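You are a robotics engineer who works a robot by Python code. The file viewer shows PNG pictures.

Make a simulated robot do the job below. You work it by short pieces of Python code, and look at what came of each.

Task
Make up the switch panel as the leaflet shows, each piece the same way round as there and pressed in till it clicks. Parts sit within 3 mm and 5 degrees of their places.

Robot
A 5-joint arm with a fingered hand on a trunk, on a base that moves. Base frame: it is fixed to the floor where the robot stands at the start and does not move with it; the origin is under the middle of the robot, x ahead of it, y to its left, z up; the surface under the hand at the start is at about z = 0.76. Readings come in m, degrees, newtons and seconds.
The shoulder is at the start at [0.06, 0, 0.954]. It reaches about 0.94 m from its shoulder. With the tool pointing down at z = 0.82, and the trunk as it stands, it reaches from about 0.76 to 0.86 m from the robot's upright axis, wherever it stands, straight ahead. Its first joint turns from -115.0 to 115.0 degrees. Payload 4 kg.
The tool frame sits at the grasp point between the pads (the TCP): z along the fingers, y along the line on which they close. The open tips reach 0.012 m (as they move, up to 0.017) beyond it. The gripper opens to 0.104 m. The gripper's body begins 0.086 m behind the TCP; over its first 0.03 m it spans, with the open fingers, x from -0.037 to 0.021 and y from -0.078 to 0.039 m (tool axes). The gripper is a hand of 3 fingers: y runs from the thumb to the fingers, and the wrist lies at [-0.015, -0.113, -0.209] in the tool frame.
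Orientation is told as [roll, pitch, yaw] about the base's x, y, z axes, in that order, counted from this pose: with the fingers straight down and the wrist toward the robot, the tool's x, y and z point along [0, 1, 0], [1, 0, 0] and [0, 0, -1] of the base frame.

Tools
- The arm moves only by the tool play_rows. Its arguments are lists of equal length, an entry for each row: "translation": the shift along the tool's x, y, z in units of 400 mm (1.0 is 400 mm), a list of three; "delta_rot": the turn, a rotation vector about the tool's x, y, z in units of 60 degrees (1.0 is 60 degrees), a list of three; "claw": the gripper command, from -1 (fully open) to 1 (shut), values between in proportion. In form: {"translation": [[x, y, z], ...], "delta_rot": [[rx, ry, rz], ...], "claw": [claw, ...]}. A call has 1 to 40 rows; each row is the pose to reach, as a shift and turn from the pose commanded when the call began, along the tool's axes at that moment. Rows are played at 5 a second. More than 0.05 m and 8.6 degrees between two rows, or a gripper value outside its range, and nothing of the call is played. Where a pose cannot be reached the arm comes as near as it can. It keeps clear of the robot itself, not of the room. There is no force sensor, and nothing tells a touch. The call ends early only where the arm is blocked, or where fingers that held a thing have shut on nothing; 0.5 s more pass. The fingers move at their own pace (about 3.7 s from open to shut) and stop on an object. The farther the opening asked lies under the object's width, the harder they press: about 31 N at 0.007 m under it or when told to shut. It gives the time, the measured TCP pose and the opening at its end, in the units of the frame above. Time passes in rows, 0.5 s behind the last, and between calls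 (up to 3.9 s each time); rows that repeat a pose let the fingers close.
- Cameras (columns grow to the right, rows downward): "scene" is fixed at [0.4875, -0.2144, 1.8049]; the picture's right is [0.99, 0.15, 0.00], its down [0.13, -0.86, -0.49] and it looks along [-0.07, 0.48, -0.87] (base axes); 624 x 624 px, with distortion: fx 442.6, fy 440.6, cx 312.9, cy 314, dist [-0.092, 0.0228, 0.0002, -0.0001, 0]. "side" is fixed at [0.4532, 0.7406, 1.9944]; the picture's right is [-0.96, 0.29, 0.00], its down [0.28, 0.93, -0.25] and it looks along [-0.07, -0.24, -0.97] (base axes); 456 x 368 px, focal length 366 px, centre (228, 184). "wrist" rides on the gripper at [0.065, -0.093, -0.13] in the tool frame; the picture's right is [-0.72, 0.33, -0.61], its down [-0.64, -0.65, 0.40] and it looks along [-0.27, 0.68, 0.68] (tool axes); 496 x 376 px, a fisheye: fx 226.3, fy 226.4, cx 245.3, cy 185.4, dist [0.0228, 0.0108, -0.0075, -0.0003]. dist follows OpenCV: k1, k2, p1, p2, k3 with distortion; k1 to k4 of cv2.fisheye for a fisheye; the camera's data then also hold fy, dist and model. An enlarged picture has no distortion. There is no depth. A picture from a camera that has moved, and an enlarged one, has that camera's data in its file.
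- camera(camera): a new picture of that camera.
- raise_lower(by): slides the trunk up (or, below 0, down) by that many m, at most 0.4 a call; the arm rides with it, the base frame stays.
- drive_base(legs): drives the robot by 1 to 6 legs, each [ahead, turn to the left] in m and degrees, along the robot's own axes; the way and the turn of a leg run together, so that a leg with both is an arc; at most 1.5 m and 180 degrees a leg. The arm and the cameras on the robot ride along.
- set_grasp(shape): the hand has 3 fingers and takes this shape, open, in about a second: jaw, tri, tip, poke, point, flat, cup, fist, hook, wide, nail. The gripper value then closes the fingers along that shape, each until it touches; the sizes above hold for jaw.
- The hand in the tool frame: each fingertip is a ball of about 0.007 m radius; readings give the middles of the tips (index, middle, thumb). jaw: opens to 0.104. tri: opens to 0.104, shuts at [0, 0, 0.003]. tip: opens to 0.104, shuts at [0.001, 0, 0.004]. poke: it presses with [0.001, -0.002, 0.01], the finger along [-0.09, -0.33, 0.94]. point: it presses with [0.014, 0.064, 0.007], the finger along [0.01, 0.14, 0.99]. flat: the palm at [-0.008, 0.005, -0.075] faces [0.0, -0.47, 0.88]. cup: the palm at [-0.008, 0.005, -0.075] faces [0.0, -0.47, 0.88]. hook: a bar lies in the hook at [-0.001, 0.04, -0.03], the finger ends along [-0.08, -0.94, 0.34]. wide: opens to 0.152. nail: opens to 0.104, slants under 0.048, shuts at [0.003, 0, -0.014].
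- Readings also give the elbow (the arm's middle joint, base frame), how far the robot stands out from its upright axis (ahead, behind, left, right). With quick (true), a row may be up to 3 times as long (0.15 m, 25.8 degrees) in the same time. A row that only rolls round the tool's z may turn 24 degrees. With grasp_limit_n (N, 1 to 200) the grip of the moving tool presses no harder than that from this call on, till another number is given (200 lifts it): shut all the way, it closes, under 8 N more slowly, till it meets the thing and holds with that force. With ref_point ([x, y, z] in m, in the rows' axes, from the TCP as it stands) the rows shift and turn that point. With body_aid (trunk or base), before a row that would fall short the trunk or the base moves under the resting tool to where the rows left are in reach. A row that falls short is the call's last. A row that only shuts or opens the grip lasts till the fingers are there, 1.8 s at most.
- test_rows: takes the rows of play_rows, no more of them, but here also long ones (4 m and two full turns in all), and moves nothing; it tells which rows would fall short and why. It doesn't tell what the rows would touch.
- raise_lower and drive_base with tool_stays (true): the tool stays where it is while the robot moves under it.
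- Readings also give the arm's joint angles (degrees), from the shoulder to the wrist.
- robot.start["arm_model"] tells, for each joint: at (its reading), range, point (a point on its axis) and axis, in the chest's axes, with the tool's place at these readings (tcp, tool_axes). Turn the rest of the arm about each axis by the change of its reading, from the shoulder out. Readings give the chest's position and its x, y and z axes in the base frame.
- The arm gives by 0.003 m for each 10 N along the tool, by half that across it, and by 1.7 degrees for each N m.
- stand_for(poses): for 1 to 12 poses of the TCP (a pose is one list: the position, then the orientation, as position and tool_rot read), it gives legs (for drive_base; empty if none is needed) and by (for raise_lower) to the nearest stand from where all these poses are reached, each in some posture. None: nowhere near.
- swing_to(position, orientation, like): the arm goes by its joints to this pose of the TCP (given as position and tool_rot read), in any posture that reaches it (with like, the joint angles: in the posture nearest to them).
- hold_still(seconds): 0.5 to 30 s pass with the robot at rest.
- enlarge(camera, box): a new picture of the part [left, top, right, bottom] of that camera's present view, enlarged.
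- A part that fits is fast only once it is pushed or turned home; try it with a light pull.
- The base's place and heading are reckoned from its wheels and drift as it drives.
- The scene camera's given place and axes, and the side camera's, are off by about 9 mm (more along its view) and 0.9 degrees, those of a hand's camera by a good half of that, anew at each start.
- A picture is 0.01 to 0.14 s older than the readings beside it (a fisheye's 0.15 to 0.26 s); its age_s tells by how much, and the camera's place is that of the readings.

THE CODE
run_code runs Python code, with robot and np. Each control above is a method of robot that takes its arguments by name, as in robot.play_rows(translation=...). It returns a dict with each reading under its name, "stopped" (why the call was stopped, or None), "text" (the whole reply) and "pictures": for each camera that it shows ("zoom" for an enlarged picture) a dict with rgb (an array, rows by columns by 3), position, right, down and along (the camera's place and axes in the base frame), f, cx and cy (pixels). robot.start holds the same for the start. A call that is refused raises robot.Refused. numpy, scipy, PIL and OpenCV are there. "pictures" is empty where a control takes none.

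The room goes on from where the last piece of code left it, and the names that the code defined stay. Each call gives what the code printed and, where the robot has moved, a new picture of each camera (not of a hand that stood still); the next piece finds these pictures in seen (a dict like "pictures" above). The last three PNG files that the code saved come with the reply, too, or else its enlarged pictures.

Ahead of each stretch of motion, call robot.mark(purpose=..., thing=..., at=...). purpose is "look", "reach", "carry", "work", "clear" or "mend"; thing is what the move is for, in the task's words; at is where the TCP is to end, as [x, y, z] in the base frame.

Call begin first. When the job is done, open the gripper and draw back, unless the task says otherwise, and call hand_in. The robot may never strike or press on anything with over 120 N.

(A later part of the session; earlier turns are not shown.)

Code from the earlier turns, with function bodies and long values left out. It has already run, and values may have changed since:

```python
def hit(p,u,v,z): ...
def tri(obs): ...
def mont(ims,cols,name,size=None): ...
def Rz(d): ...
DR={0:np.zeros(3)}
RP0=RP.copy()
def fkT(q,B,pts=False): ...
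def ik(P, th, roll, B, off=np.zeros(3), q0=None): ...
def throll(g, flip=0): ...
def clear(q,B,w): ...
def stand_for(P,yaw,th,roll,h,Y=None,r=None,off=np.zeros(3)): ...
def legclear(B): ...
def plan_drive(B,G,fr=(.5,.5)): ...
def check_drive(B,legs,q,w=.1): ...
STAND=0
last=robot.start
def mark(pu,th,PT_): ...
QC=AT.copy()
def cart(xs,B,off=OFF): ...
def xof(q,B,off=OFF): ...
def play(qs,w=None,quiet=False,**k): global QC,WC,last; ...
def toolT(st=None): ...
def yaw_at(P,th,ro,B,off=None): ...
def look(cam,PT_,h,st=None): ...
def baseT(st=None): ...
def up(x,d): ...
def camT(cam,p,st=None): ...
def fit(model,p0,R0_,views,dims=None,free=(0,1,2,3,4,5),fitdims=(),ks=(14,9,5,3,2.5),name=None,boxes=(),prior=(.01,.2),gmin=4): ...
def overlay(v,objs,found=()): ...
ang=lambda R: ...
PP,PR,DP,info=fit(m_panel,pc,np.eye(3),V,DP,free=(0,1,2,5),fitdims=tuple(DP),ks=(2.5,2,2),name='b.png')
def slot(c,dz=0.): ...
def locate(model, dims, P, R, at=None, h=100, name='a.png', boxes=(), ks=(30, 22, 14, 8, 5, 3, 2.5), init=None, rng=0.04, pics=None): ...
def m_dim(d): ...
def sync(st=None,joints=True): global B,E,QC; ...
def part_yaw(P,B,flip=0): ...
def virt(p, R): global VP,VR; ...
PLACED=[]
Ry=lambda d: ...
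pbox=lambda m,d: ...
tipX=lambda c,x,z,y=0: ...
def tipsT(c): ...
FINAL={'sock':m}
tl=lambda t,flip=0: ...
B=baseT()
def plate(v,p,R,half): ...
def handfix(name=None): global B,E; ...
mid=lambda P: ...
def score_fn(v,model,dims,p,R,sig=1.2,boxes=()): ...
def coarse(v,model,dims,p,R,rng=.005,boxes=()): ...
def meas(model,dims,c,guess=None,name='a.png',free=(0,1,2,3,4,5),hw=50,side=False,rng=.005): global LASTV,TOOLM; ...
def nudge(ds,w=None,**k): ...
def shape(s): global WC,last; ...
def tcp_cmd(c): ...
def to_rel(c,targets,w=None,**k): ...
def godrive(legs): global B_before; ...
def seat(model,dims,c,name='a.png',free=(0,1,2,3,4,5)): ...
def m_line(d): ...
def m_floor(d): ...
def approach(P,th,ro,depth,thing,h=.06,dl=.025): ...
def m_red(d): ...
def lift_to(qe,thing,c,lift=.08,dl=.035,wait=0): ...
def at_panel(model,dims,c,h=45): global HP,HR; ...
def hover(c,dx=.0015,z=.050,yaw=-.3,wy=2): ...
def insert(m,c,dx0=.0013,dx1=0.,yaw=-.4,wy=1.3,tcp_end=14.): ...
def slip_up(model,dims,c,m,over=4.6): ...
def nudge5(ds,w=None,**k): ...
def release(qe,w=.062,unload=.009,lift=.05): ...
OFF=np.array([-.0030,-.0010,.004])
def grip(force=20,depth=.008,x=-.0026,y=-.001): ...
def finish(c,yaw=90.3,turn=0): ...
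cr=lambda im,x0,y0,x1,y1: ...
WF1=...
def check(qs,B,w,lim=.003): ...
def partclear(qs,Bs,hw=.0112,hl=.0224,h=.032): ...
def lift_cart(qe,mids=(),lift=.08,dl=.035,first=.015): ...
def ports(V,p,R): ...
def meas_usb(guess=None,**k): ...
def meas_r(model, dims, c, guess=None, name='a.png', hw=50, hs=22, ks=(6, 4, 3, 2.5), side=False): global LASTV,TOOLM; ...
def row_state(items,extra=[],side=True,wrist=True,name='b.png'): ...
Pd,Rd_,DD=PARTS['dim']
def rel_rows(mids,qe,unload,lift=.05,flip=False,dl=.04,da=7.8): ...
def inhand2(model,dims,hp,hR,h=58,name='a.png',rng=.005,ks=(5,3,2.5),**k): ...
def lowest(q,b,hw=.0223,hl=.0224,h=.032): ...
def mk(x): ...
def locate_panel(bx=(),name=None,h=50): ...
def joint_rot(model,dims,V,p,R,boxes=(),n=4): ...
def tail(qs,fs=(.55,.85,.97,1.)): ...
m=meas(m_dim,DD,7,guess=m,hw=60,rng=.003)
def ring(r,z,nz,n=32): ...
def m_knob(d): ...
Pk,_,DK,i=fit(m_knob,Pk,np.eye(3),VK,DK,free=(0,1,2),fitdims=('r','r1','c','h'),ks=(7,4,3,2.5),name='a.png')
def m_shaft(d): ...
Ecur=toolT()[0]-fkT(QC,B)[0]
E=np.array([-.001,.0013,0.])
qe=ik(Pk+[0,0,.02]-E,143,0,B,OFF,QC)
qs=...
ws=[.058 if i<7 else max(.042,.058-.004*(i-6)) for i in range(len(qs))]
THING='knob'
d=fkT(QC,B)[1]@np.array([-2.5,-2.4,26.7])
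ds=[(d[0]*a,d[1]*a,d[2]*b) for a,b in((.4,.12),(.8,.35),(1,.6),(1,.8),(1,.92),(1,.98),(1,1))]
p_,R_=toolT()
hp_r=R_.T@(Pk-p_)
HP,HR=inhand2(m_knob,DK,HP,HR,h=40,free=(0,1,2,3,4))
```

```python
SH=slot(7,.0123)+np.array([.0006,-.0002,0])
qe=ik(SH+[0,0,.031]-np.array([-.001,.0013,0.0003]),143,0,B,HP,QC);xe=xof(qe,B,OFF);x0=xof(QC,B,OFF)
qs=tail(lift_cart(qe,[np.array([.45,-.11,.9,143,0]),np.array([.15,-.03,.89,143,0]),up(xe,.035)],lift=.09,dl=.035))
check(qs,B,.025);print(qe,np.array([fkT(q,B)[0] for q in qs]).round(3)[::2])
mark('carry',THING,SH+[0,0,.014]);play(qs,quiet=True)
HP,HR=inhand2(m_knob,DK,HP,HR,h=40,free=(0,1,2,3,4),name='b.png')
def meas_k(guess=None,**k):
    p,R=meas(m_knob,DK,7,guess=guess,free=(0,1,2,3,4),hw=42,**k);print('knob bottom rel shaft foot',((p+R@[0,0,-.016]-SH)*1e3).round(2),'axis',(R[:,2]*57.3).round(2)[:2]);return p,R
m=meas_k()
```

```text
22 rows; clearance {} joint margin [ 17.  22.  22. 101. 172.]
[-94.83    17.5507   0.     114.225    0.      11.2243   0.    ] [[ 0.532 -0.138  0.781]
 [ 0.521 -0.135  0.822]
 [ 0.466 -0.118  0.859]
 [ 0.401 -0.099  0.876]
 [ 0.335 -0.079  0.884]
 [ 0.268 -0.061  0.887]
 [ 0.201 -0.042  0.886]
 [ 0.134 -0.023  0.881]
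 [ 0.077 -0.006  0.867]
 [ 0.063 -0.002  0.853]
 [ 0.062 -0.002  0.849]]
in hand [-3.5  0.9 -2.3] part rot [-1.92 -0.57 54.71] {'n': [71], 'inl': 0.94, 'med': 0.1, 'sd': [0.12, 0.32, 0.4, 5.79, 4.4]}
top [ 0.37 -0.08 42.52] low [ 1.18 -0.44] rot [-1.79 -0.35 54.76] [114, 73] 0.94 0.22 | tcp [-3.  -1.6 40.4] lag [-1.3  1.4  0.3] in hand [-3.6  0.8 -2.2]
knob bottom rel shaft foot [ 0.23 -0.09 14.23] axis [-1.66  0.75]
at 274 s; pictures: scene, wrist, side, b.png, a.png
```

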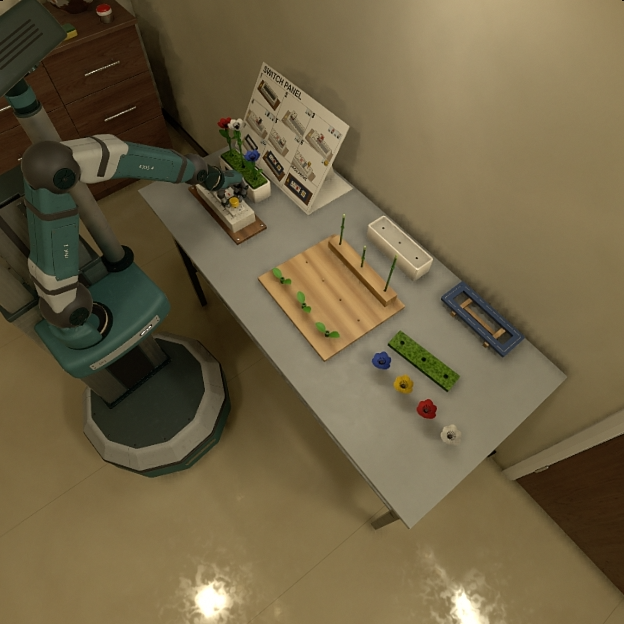

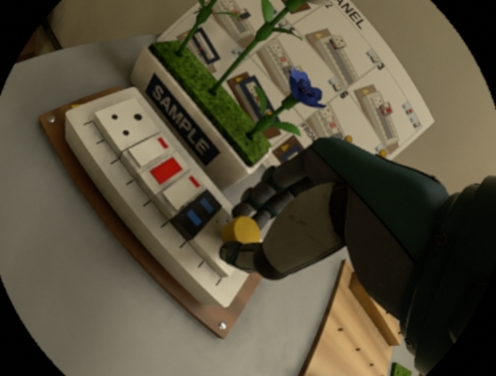

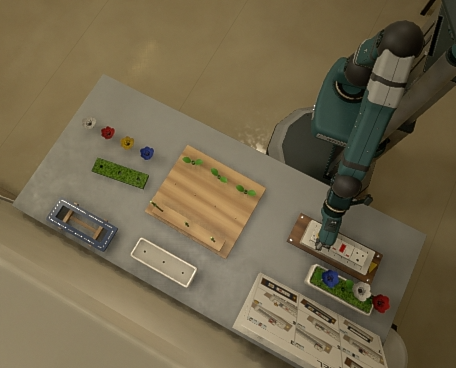

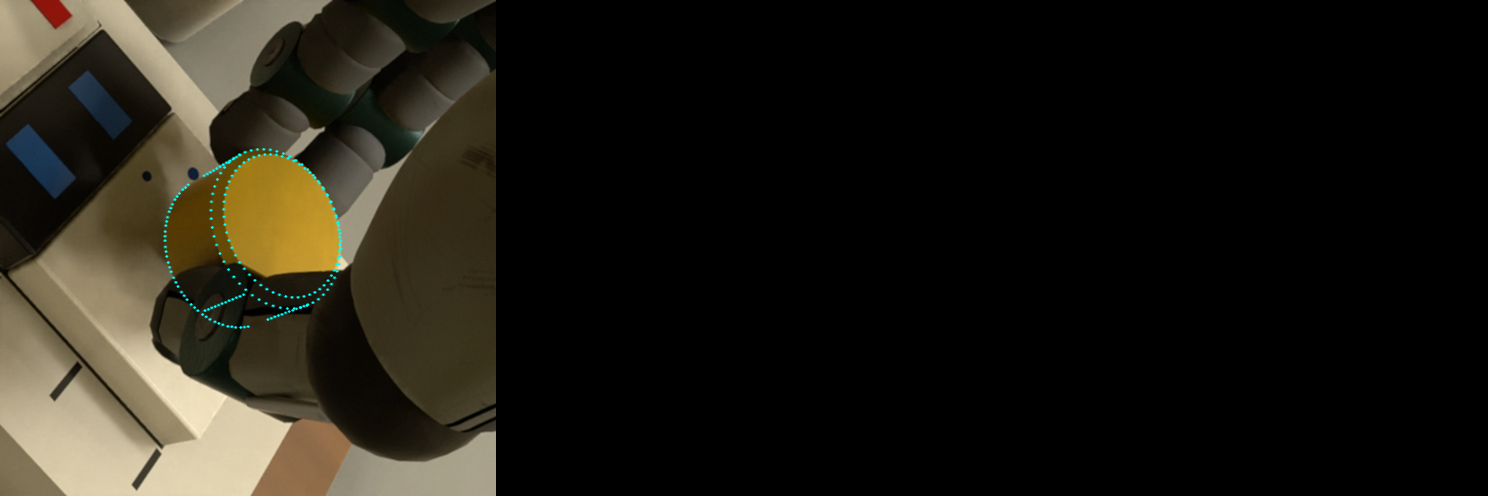

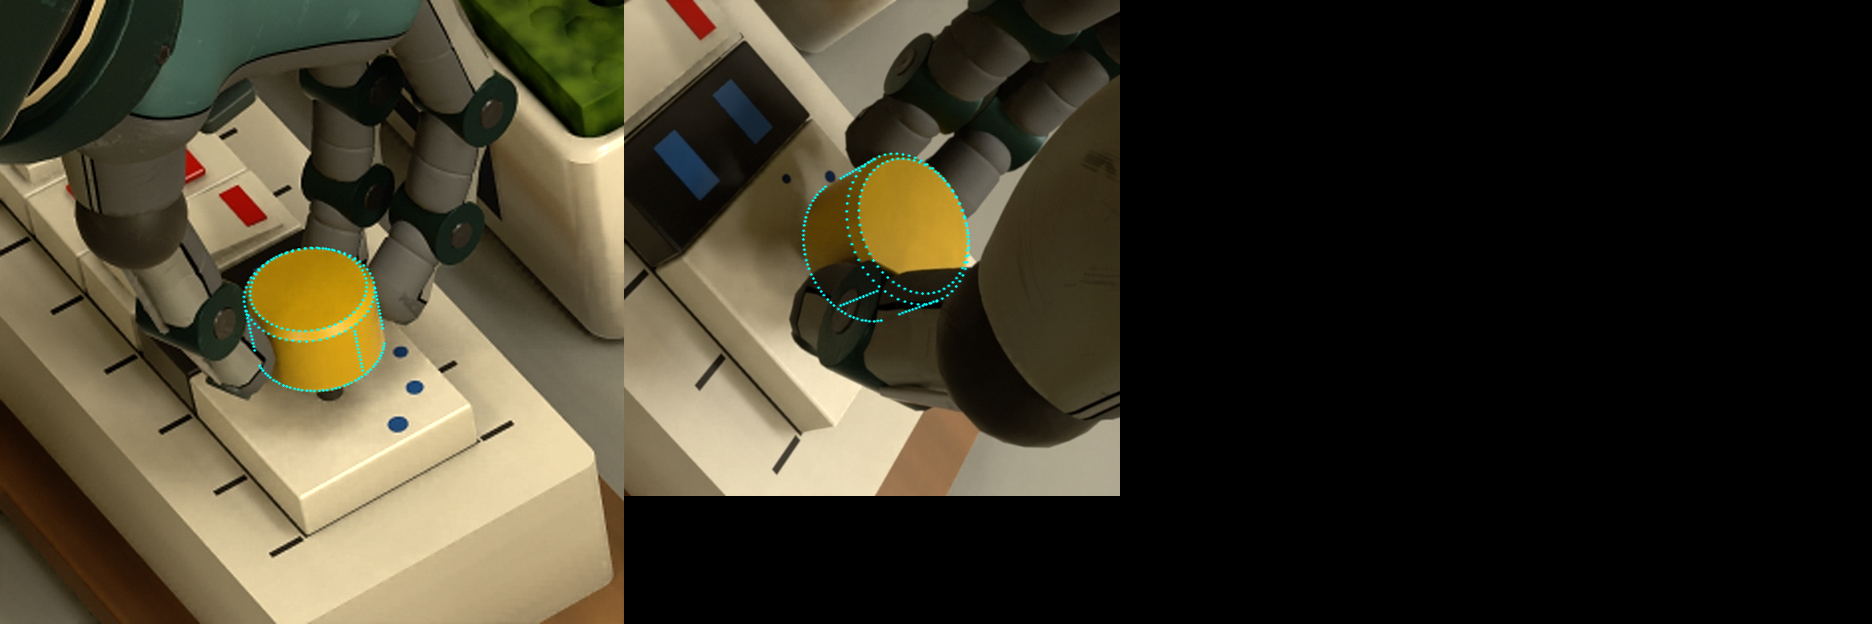

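```python
virt(*m);thk,rok=throll(-VR[:,2]);print(thk,rok);o=VP+VR@[0,0,-.016]
g=xof(ik(SH,thk,rok,B,o,QC),B,OFF);x0=xof(QC,B,OFF);xs=[]
for f,z in((.5,13.5),(.9,12.3),(1,11),(1,9.5),(1,8),(1,6.5),(1,5.3),(1,4.7),(1,4.5)):
    x=x0+(g-x0)*f;x[2]=g[2]+z*1e-3;xs.append(x)
mark('work',THING,SH+[0,0,.014]);play(cart(xs,B,OFF),quiet=True)
m=meas_k((SH+[0,0,.0215],np.eye(3)))
```

```text
141.90088996653418 2.3796982140002596
top [ 0.55  0.03 33.4 ] low [0.7  0.13] rot [ 0.21 -0.32  0.05] [119, 79] 0.96 0.16 | tcp [-2.8 -1.6 31.5] lag [-1.1  1.4  1.1] in hand [-3.5  1.1 -1.9]
knob bottom rel shaft foot [0.04 0.29 5.1 ] axis [-0.32 -0.21]
at 276 s; pictures: scene, wrist, side, a.png
```

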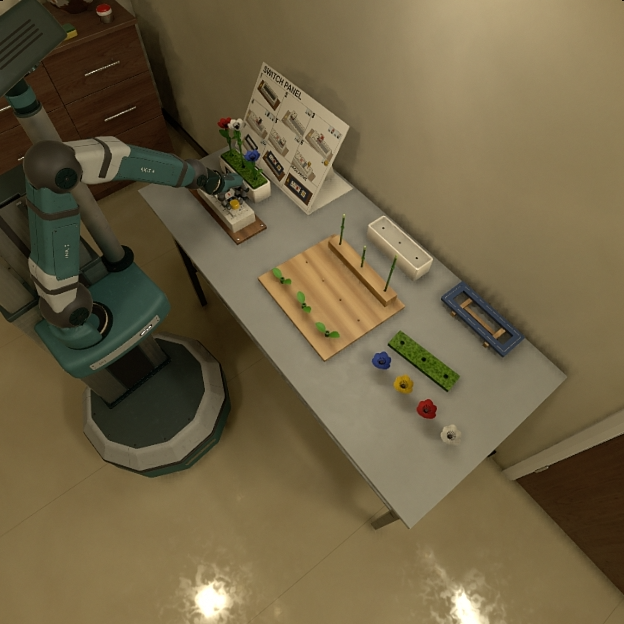

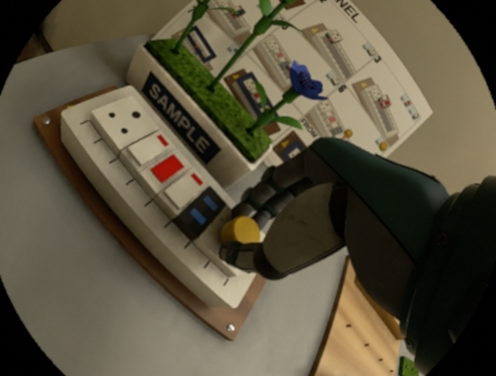

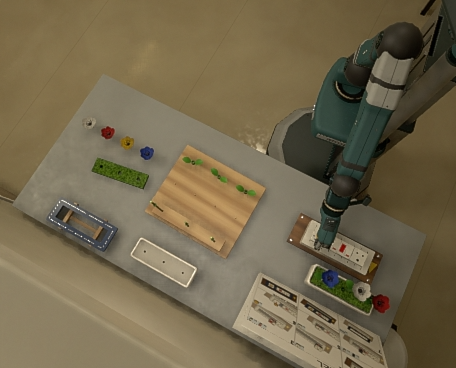

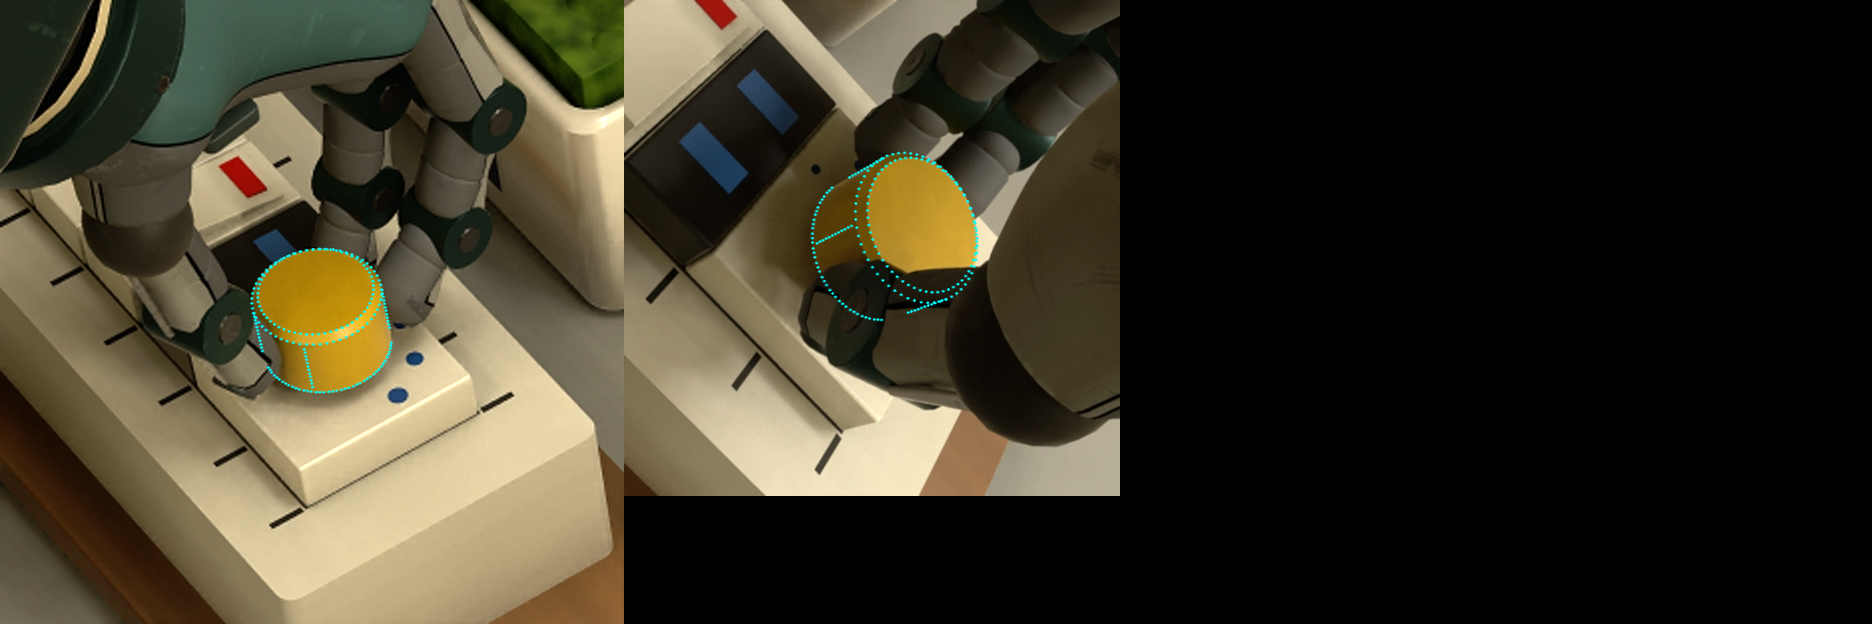

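```python
nudge([(0,-.1,-d) for d in(1,2.5,4,5.5,7,8.5,9.7,10.3,10.5)],0,grasp_limit_n=25)
m=meas_k((SH+[0,0,.017],np.eye(3)),rng=.004)
```

```text
t 277.9 w 0.017 z 0.8337 [[0.0063, 0.0143, 0.0035], [-0.0114, 0.0159, 0.0038], [0.0002, -0.0186, 0.0034]]
top [ 0.53 -0.17 28.46] low [ 0.47 -0.18] rot [-0.02  0.12  0.05] [107, 57] 0.92 0.16 | tcp [-3.6 -2.  25.4] lag [-2.   1.1  5.5] in hand [-4.3  1.2 -3.1]
knob bottom rel shaft foot [-0.1   0.03  0.16] axis [0.12 0.02]
at 278 s; pictures: scene, wrist, side, a.png
```

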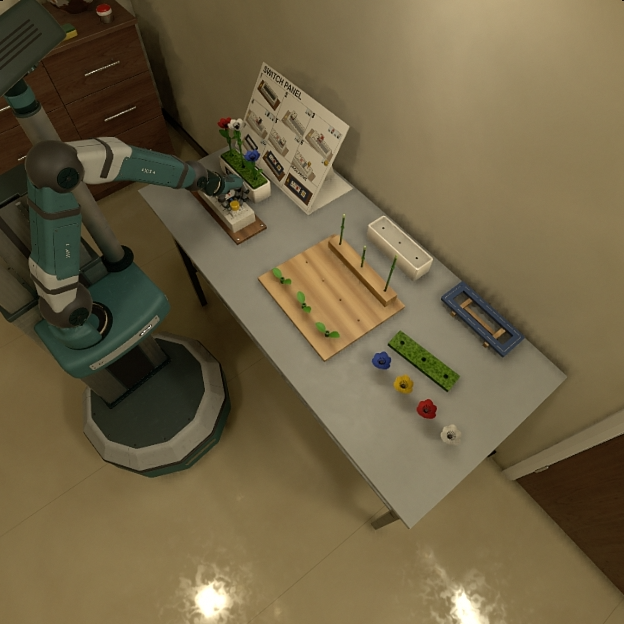

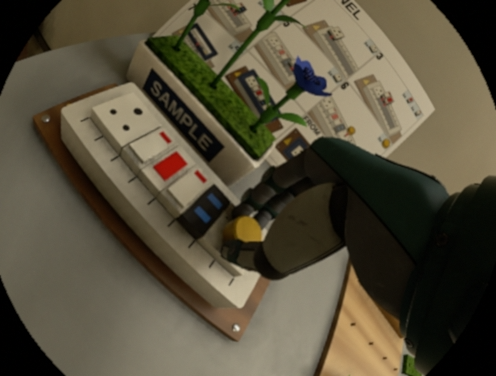

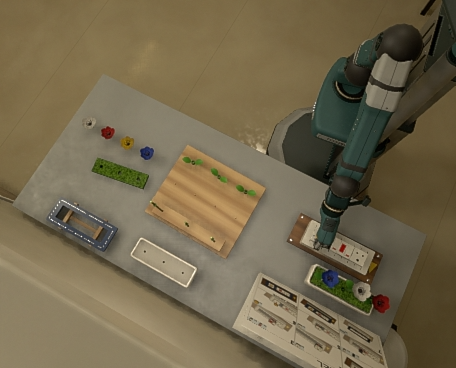

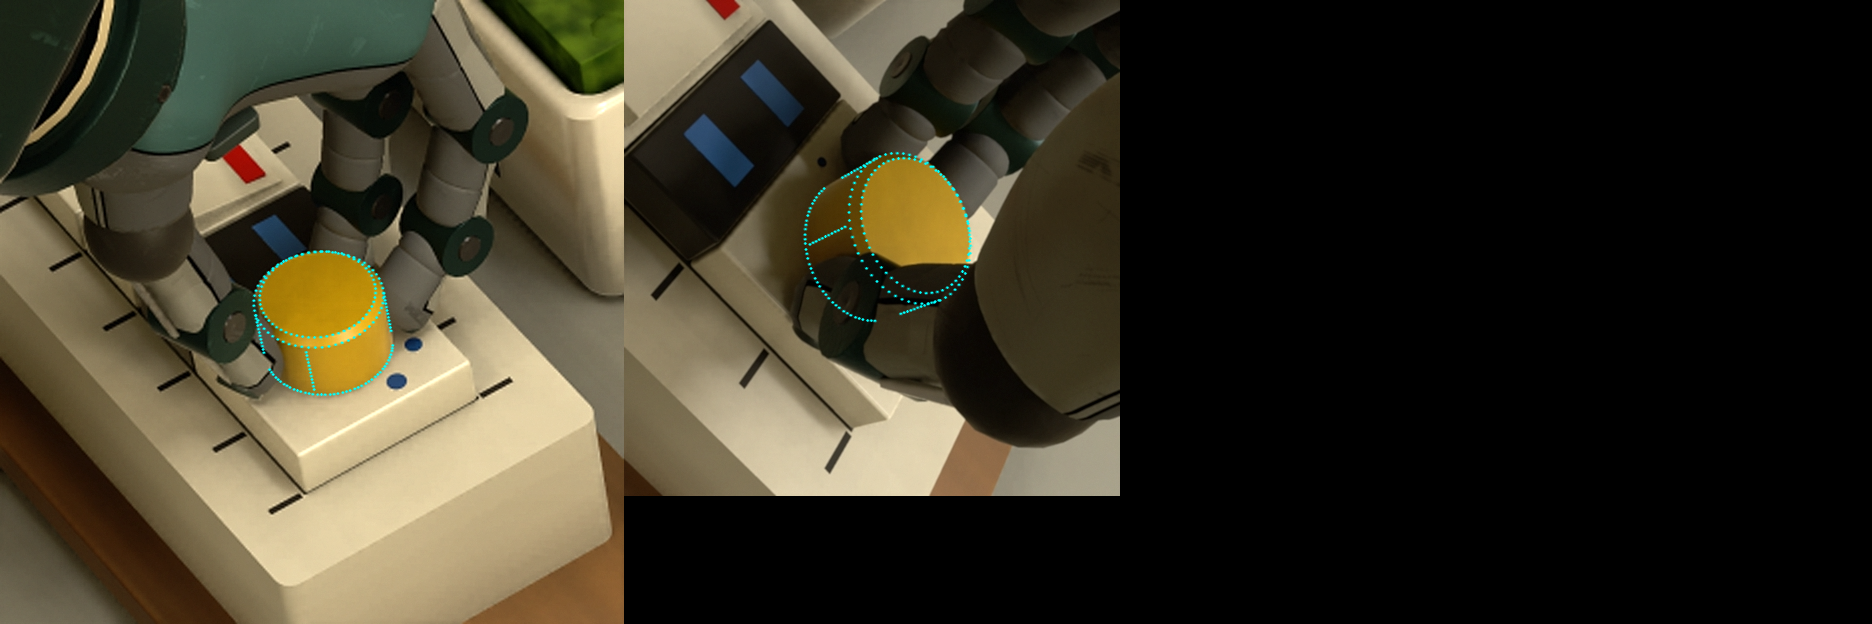

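```python
nudge([(-.3,0,2),(-.5,0,4.5),(-.5,0,6.3),(-.5,0,7.2),(-.5,0,7.4)])
m=meas_k(m,rng=.003)
VF=[camT('scene',look('scene',np.array([x,.326,.783]),32)) for x in(.71,.84)]+[camT('side',look('side',np.array([x,.326,.783]),22)) for x in(.71,.84)]
mont([v['rgb'] for v in VF],2,'b.png')
```

```text
t 279.4 w 0.0166 z 0.8347 [[0.0056, 0.0154, 0.0041], [-0.0118, 0.0172, 0.0039], [0.001, -0.0178, 0.0026]]
top [ 0.57 -0.15 28.46] low [ 0.49 -0.13] rot [0.05 0.17 0.05] [117, 65] 0.91 0.2 | tcp [-3.6 -1.9 26.1] lag [-1.5  1.3 -1.2] in hand [-4.4  1.1 -2.5]
knob bottom rel shaft foot [-0.08  0.06  0.16] axis [ 0.17 -0.05]
at 279 s; pictures: scene, wrist, side, a.png, b.png
```

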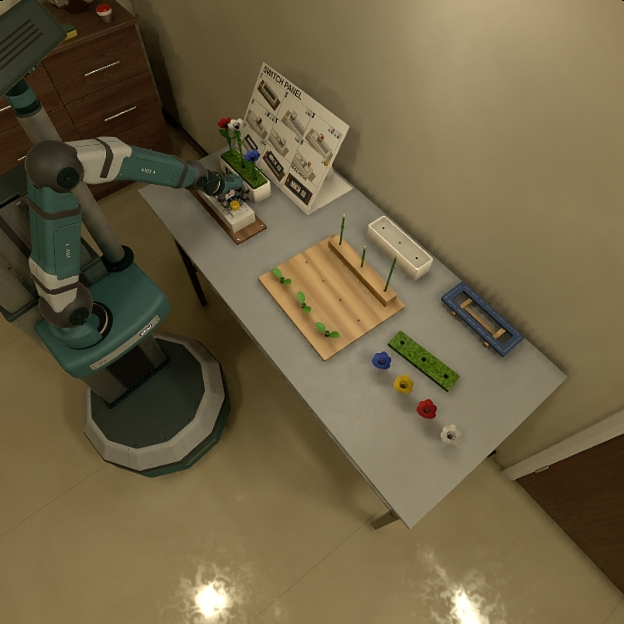

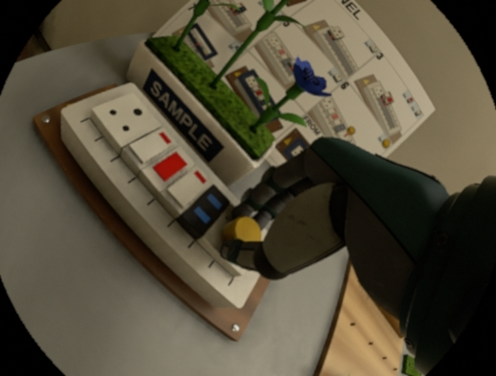

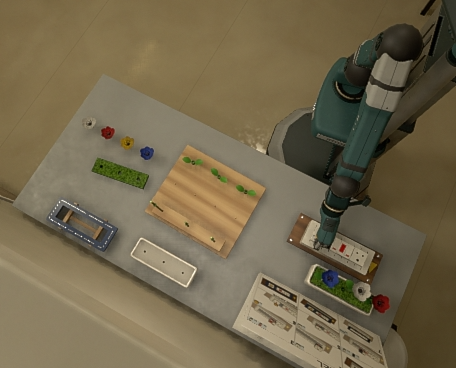

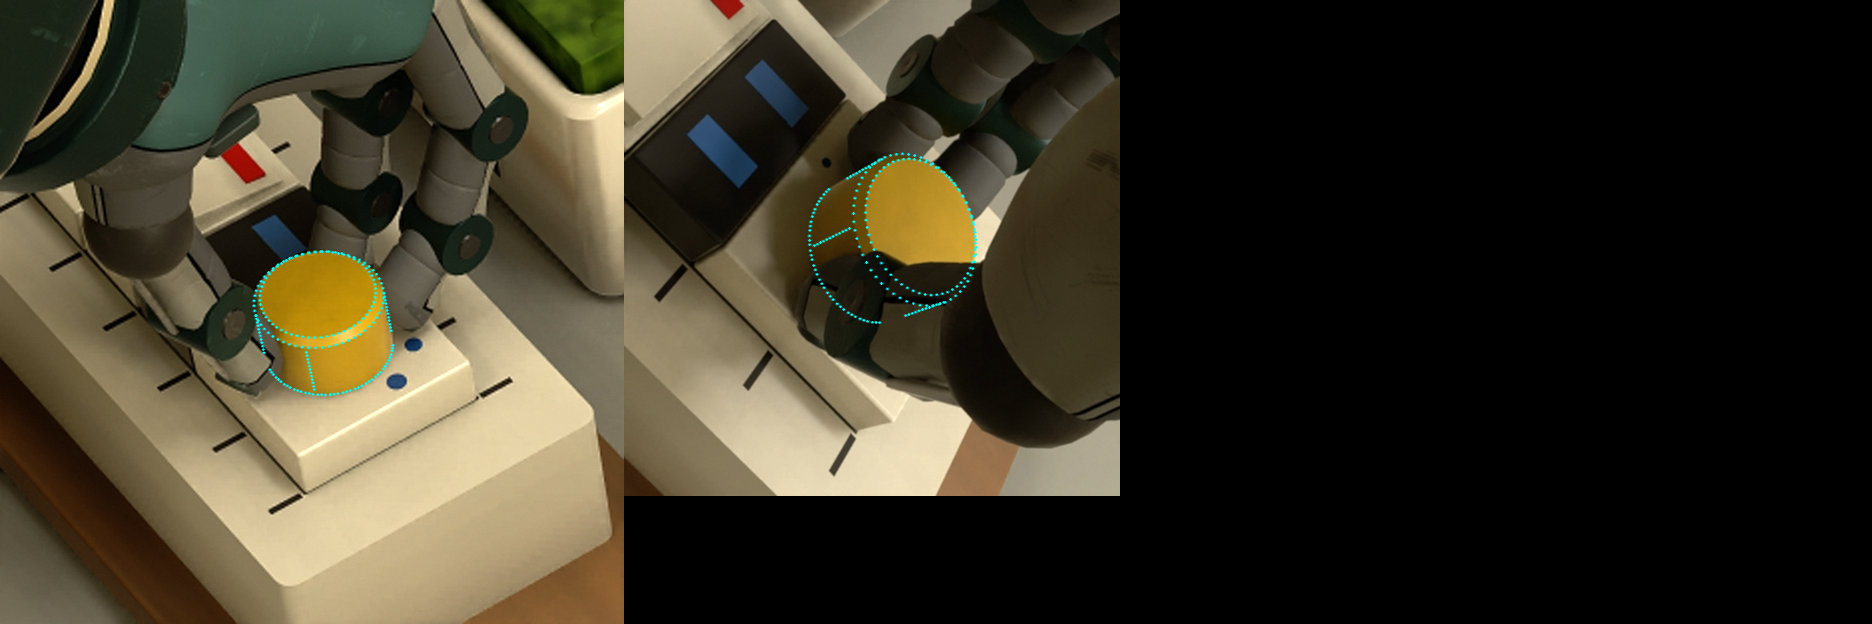

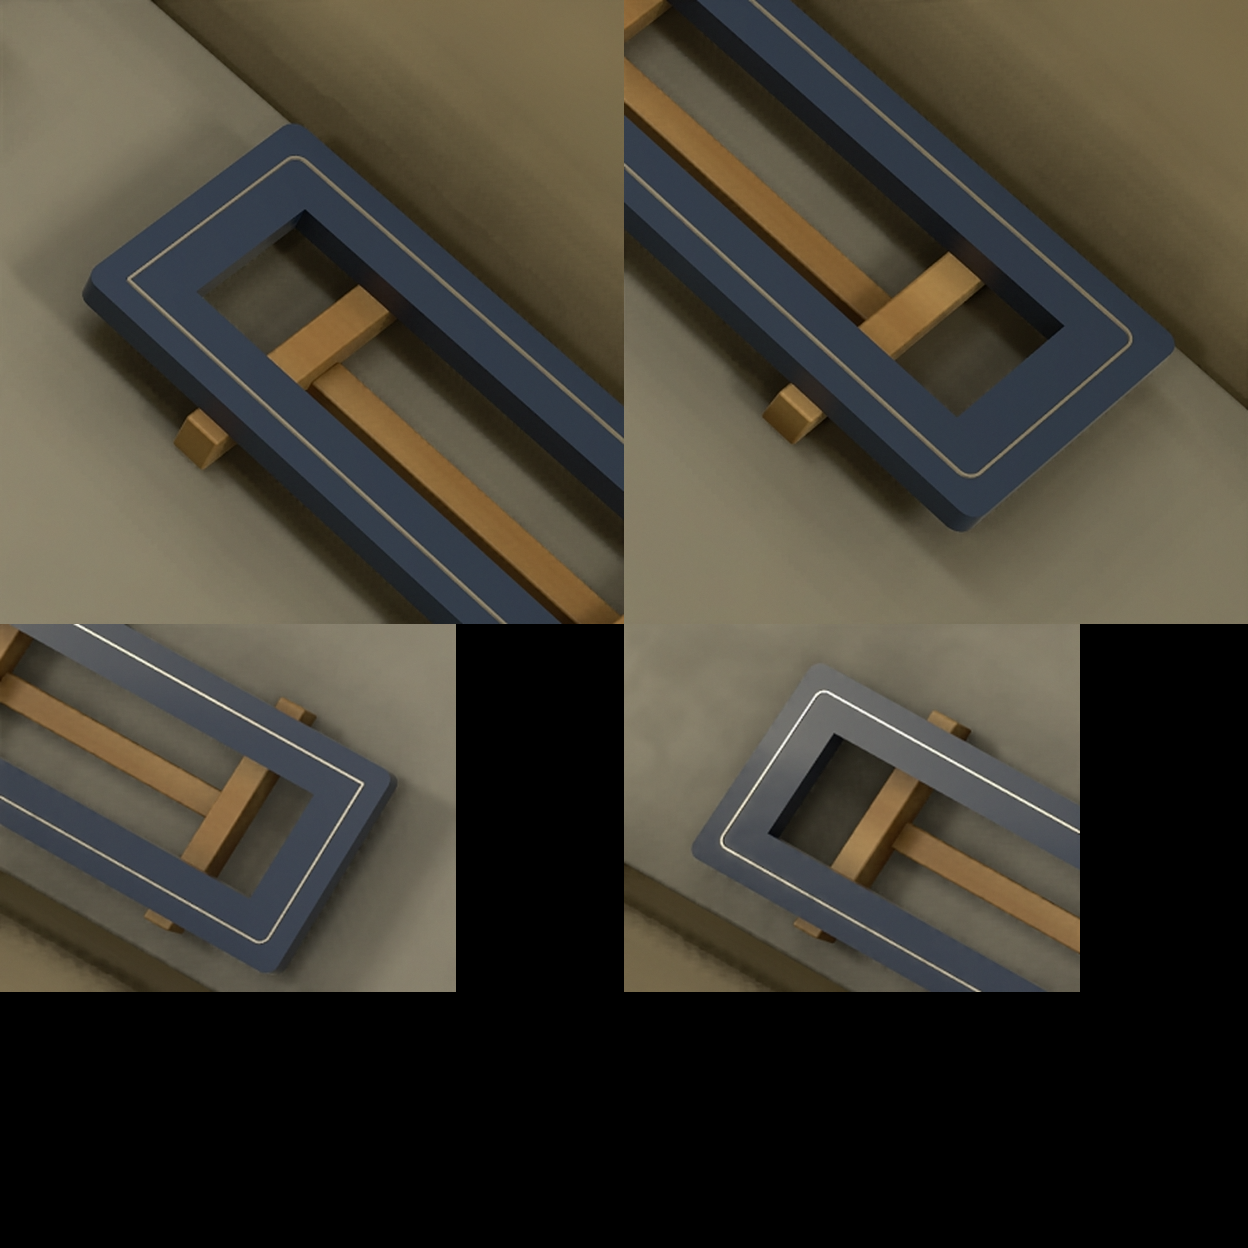

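```python
FINAL['knob']=m
def m_frame(d):
    e=[];X,Y,Z=np.eye(3);A,Bq,a,b,t=d['w']/2,d['l']/2,d['iw']/2,d['il']/2,d['h']
    def seg(p,q,n1,n2,n=1):
        p,q=np.array(p,float),np.array(q,float)
        for i in range(n): e.append((p+(q-p)*i/n,p+(q-p)*(i+1)/n,n1,n2,0))
    for s in(-1,1):
        seg([-A+.006,s*Bq,0],[A-.006,s*Bq,0],Z,Z,3);seg([s*A,-Bq+.006,0],[s*A,Bq-.006,0],Z,Z)
        seg([-A+.006,s*Bq,-t],[A-.006,s*Bq,-t],s*Y,-Z,3);seg([s*A,-Bq+.006,-t],[s*A,Bq-.006,-t],s*X,-Z)
        seg([-a,s*b,0],[a,s*b,0],Z,Z,3);seg([s*a,-b,0],[s*a,b,0],Z,Z)
        for k in(-1,1):
            x,y=d['sw']/2+k*d['st']/2,d['sl']/2+k*d['st']/2
            seg([-x+.005,s*y,0],[x-.005,s*y,0],Z,Z,2);seg([s*x,-y+.005,0],[s*x,y-.005,0],Z,Z)
    return e,[]
c1=tri([(VF[0],304,210),(VF[2],252,897-624)]);c2=tri([(VF[0],197,291),(VF[2],313,794-624)]);c3=tri([(VF[1],1063-624,326),(VF[3],768-624,833-624)]);c4=tri([(VF[1],959-624,416),(VF[3],834-624,734-624)]);print(c1,c2,c3,c4)
Pf=np.mean([c[0] for c in(c1,c2,c3,c4)],0);dx=c3[0]+c4[0]-c1[0]-c2[0];Rf_=Rz(np.degrees(np.arctan2(dx[1],dx[0])))
DF=dict(w=.232,l=.092,h=.011,iw=.181,il=.046,sw=.212,sl=.073,st=.0012)
Pf,Rf_,DF,i=fit(m_frame,Pf,Rf_,VF,DF,free=(0,1,2,5),fitdims=tuple(DF),ks=(12,9,6,4,3,2.5),name=None);print(Pf,ang(Rf_),{k:round(v*1e3,2) for k,v in DF.items()},i)
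mont([overlay(v,[(m_frame,DF,Pf,Rf_)]) for v in VF+WF1[1:3]],2,'a.png')
print('table back edge',hit(VF[0],200,42,.759),hit(VF[1],1240-624,402,.759),hit(VF[2],100,925-624,.759))
```

```text
(array([0.6839, 0.3495, 0.7852]), [0.0003, 0.0003]) (array([0.6843, 0.3039, 0.7857]), [0.0001, 0.0001]) (array([0.8656, 0.3499, 0.7853]), [0.0001, 0.0001]) (array([0.8657, 0.3043, 0.7852]), [0.0002, 0.0002])
[0.775  0.3271 0.7852] [ 0.    0.   -0.05] {'w': np.float64(229.77), 'l': np.float64(90.02), 'h': np.float64(10.05), 'iw': np.float64(181.67), 'il': np.float64(46.42), 'sw': np.float64(211.89), 'sl': np.float64(71.89), 'st': np.float64(1.2)} {'n': [1032, 1023, 913, 870], 'inl': 0.98, 'med': 0.13, 'sd': [0.01, 0.01, 0.02, 0.12, 0.04, 0.02, 0.05, 0.06, 0.02, 0.05, 0.02, 0.02]}
table back edge [0.6157 0.3898 0.759 ] [0.9105 0.3895 0.759 ] [0.7405 0.3892 0.759 ]
at 279 s; pictures: a.png
```

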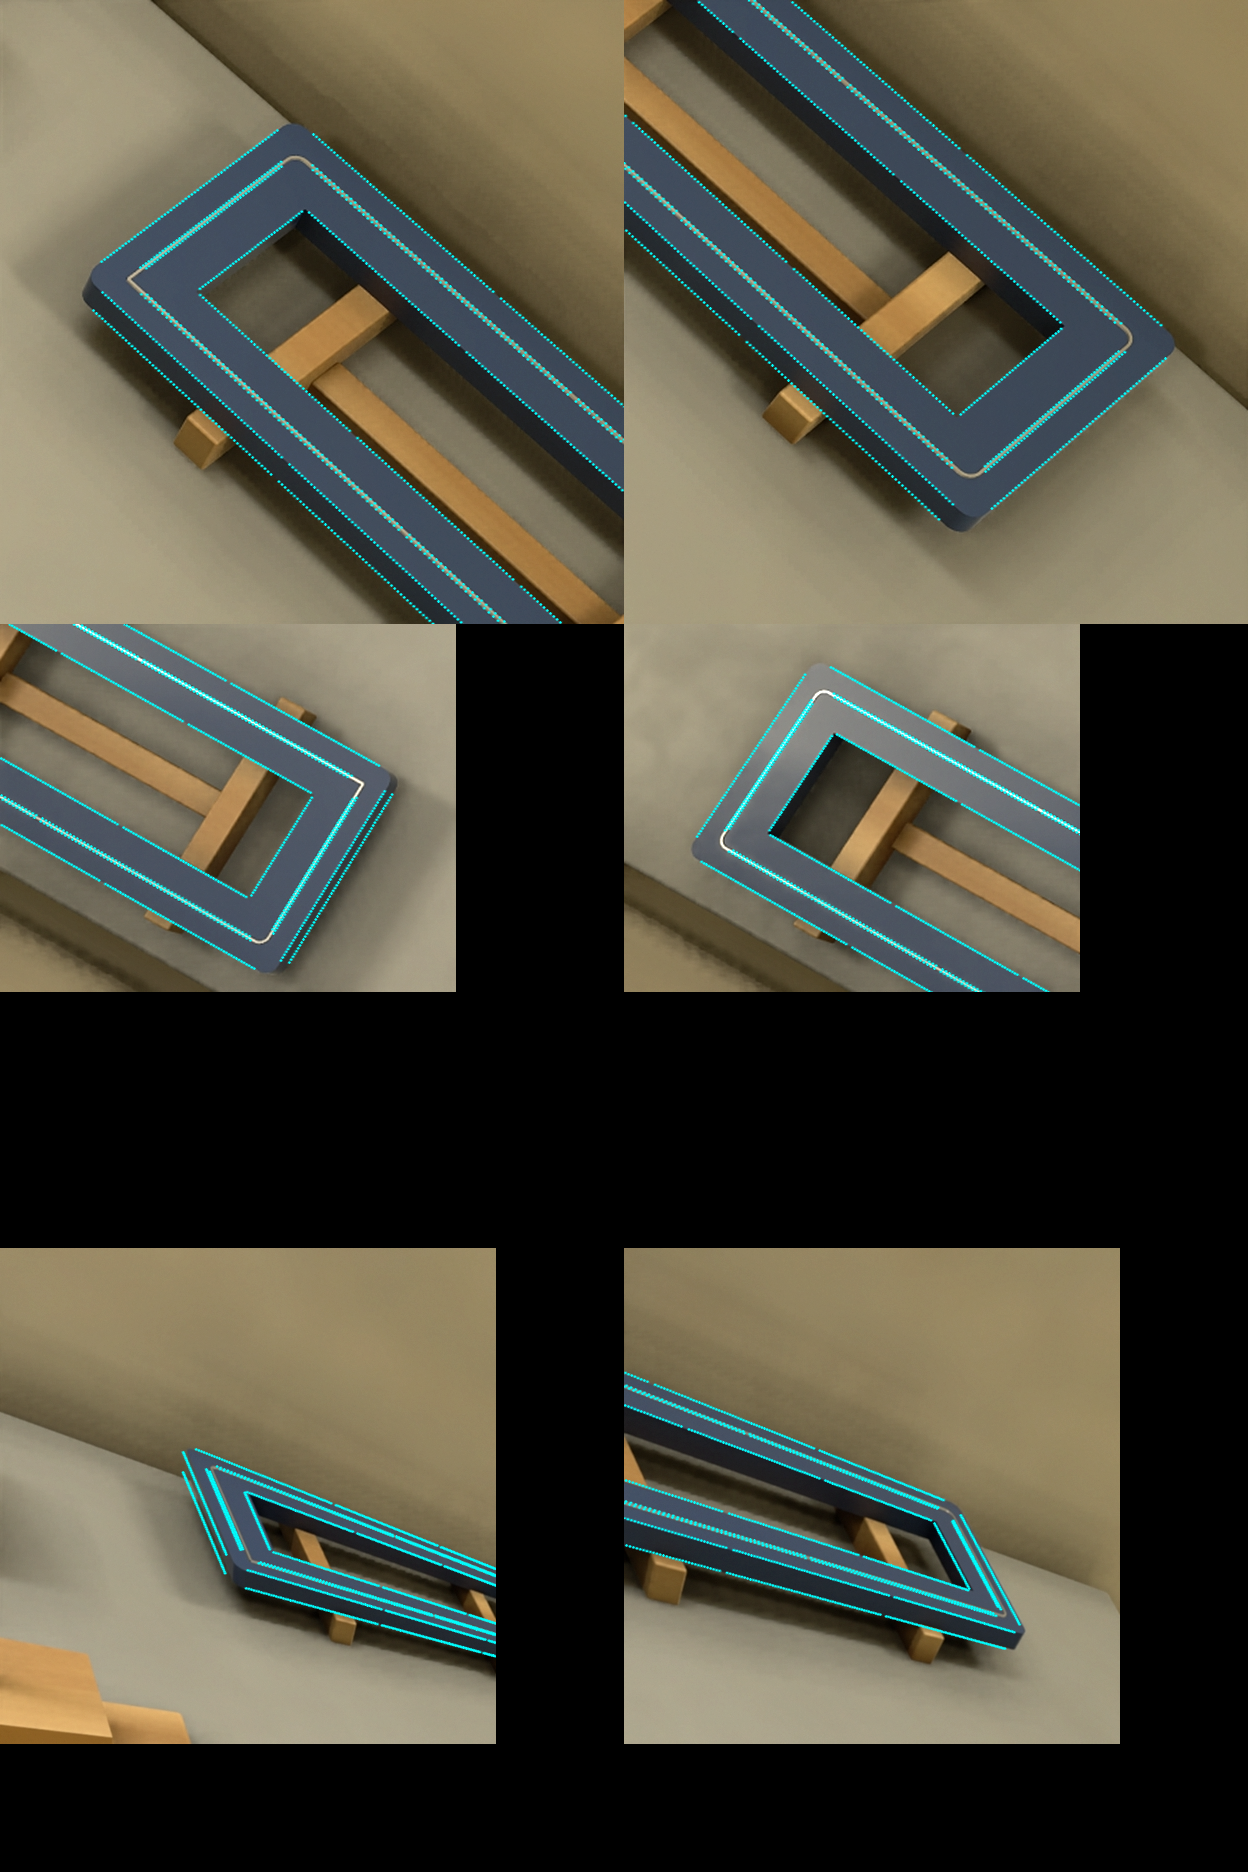

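```python
G,_,az=stand_for(Pf,89.95,143,0,40,r=.775,off=OFF);print(G,az,legclear(G))
for dz in(-.008,.03,.07): print(ik(Pf+[0,0,dz],143,0,G,OFF))
qe=ik(Pf+[0,-.2,.105],143,0,G,OFF);print(qe);Bn=baseT();print(Bn)
for fr in((.5,.5),(.6,.4),(.7,.3)):
    legs=plan_drive(Bn,G,fr);check_drive(Bn,legs,qe,.104)
qs=rel_rows([np.array([.2,-.03,.91,143,1])],qe,-.001,lift=.05)
ws=[.042]*5+[min(.104,.042+.006*(i+1)) for i in range(len(qs)-5)]
print([min(clear(q,B,w).values()).round(3) for q,w in zip(qs,ws)]);print(np.array([fkT(q,B)[0] for q in qs]).round(3))
```

```text
[ 0.7404 -0.4865 40.    ] 90.0 0.099
[-49.9495  62.1485   0.      48.3893   0.      32.4622   0.    ]
[-49.9497  59.7615   0.      46.6791   0.      36.5594   0.    ]
[-49.9499  58.0502   0.      43.3998   0.      41.5499   0.    ]
[-49.9331  18.693    0.     104.0511   0.      20.2559   0.    ]
[ 0.1273 -0.5339  6.922 ]
legs [[0.3175, -21.28], [0.3175, 54.35]] end [ 0.7404 -0.4865 39.992 ] leg clr 0.099 Y -0.565 -0.487 tcpY max 0.128 {'heads': 0.043}
legs [[0.3785, -17.98], [0.2524, 51.06]] end [ 0.7404 -0.4865 40.002 ] leg clr 0.099 Y -0.553 -0.486 tcpY max 0.128 {'heads': 0.046}
legs [[0.4388, -14.71], [0.1881, 47.78]] end [ 0.7404 -0.4865 39.992 ] leg clr 0.099 Y -0.539 -0.487 tcpY max 0.128 {'heads': 0.044}
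[np.float64(0.046), np.float64(0.046), np.float64(0.046), np.float64(0.046), np.float64(0.048), np.float64(0.053), np.float64(0.076), np.float64(0.109), np.float64(0.146), np.float64(0.159), np.float64(0.143), np.float64(0.133), np.float64(0.129), np.float64(0.134), np.float64(0.126), np.float64(0.13), np.float64(0.136), np.float64(0.135)]
[[ 0.061 -0.002  0.835]
 [ 0.061 -0.002  0.835]
 [ 0.061 -0.002  0.836]
 [ 0.061 -0.002  0.845]
 [ 0.065 -0.002  0.864]
 [ 0.089 -0.006  0.878]
 [ 0.126 -0.012  0.887]
 [ 0.164 -0.016  0.893]
 [ 0.202 -0.02   0.897]
 [ 0.24  -0.023  0.899]
 [ 0.278 -0.027  0.9  ]
 [ 0.317 -0.029  0.901]
 [ 0.355 -0.032  0.9  ]
 [ 0.393 -0.034  0.899]
 [ 0.432 -0.035  0.898]
 [ 0.46  -0.036  0.896]
 [ 0.479 -0.037  0.895]
 [ 0.489 -0.037  0.894]]
at 279 s; pictures: none, as the robot has not moved
```

```python
mark('clear','knob',fkT(qe,B)[0]);play(qs,ws,quiet=True)
legs=plan_drive(Bn,G,(.6,.4));THING='cover frame';mark('reach',THING,Pf);godrive(legs)
dz=locate(m_frame,DF,Pf,Rf_,h=80,rng=.035);sync();print(B,E,dz,yaw_at(Pf,143,0,B),ik(Pf,143,0,B,OFF))
```

```text
{'stopped': None, 'time_s': 289.0, 'position': [0.7254, 0.3536, 0.894], 'tool_rot': [-0.1, 0.1, 48.8], 'gripper_width': 0.0992, 'fingertips': [[0.0073, 0.0585, 0.0027], [-0.0108, 0.0589, 0.0047], [0.0003, -0.059, 0.0023]], 'joint angles': [-49.9, 18.7, 0.0, 103.9, 0.0, 20.4, 0.1], 'robot x, y, heading': [0.2965, -0.0909, -1.2], 'chest position': [0.298, -0.0908, 0.9523]}
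base T [ 0.7452 -0.4853 38.835 ]
seen off by [13.  -4.5 -1.2] -0.19 {'n': [1191], 'inl': 0.74, 'med': 0.44, 'sd': [0.08, 0.3, 0.26, 1.03]}
base T [ 0.7348 -0.4809 39.0223]
[ 0.7348 -0.4809 39.0223] [-0.0016  0.0008 -0.001 ] -0.0012327907443090425 89.57956548090945 [-50.5604  60.2815   0.      50.6346   0.      32.0839   0.    ]
at 289 s; pictures: scene, wrist, side, a.png
```

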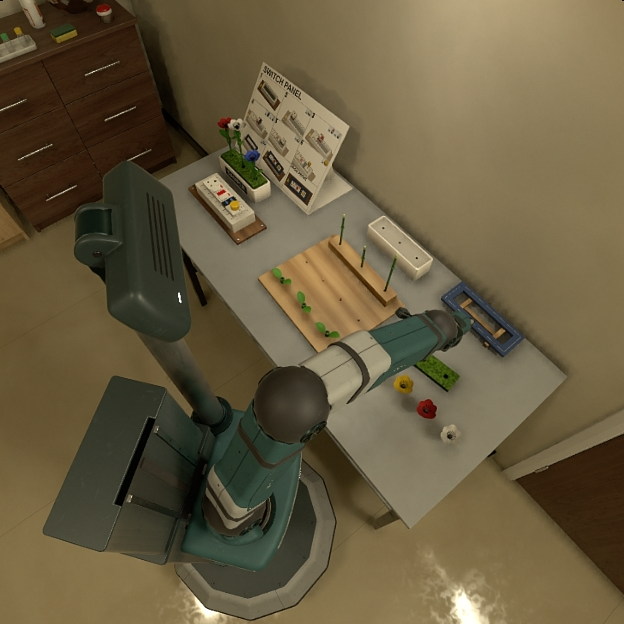

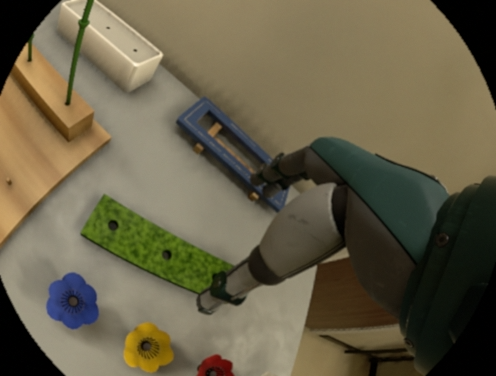

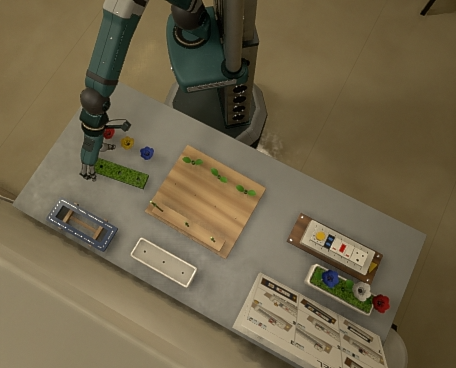

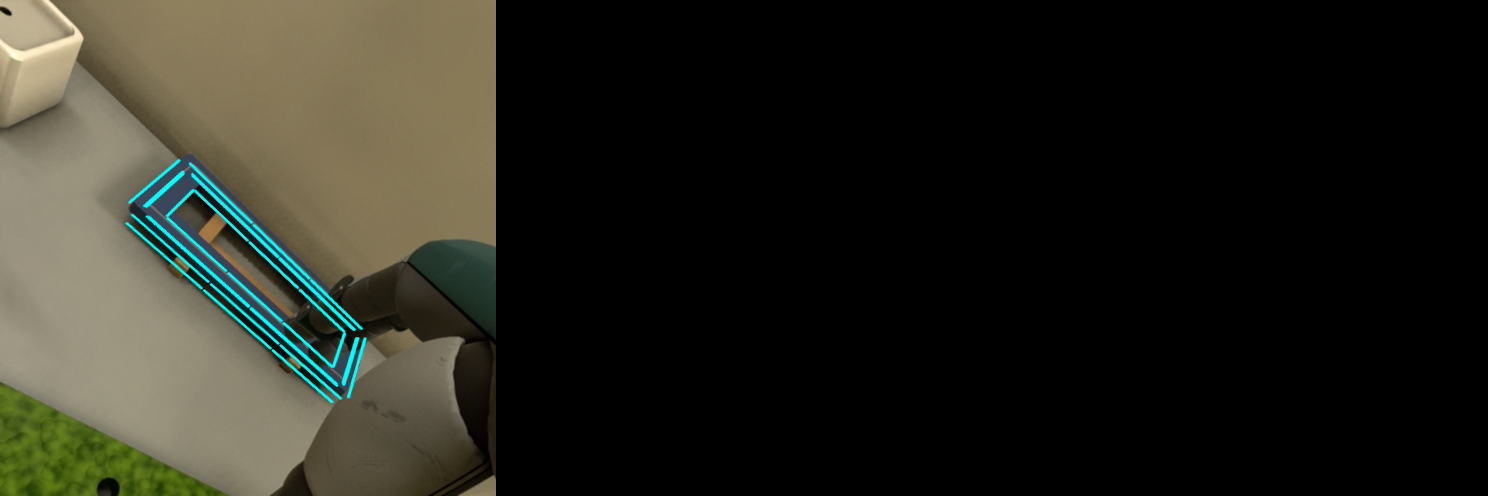

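```python
d=handfix()
def shift_base(d): DR[STAND]=DR[STAND]+np.array([*(RP0@d)[:2],0])
shift_base(d)
dz=locate(m_frame,DF,Pf,Rf_,at=Pf-[.02,0,0],h=55,rng=.003);sync();print(B,E,dz,yaw_at(Pf,143,0,B),ik(Pf,143,0,B,OFF))
V=[camT(cm,look(cm,slot(7,.02),h)) for cm,h in(('scene',20),('side',12))]
p,R,_,i=fit(m_knob,SH+[0,0,.016],np.eye(3),V,DK,free=(0,1,2,3,4),ks=(5,3,2.5),name='b.png');print('knob',((p-SH)*1e3).round(2),ang(R),i)
```

```text
hand seen off by [-10.8  -8.3  21.1] match [0.13, 0.6] miss 0.0047
seen off by [-2.4 -0.7  1.1] -0.11 {'n': [1128], 'inl': 0.82, 'med': 0.18, 'sd': [0.04, 0.14, 0.12, 0.5]}
base T [ 0.728  -0.4886 39.1312]
[ 0.728  -0.4886 39.1312] [-0.0016  0.0008 -0.001 ] 0.0010669665140458084 89.07516627292053 [-49.9471  62.3539   0.      46.6718   0.      33.9743   0.    ]
knob [-0.05  0.04 16.05] [ 0.03 -0.03 -0.  ] {'n': [172, 159], 'inl': 0.89, 'med': 0.16, 'sd': [0.02, 0.02, 0.04, 3.29, 2.63]}
at 289 s; pictures: a.png, b.png
```

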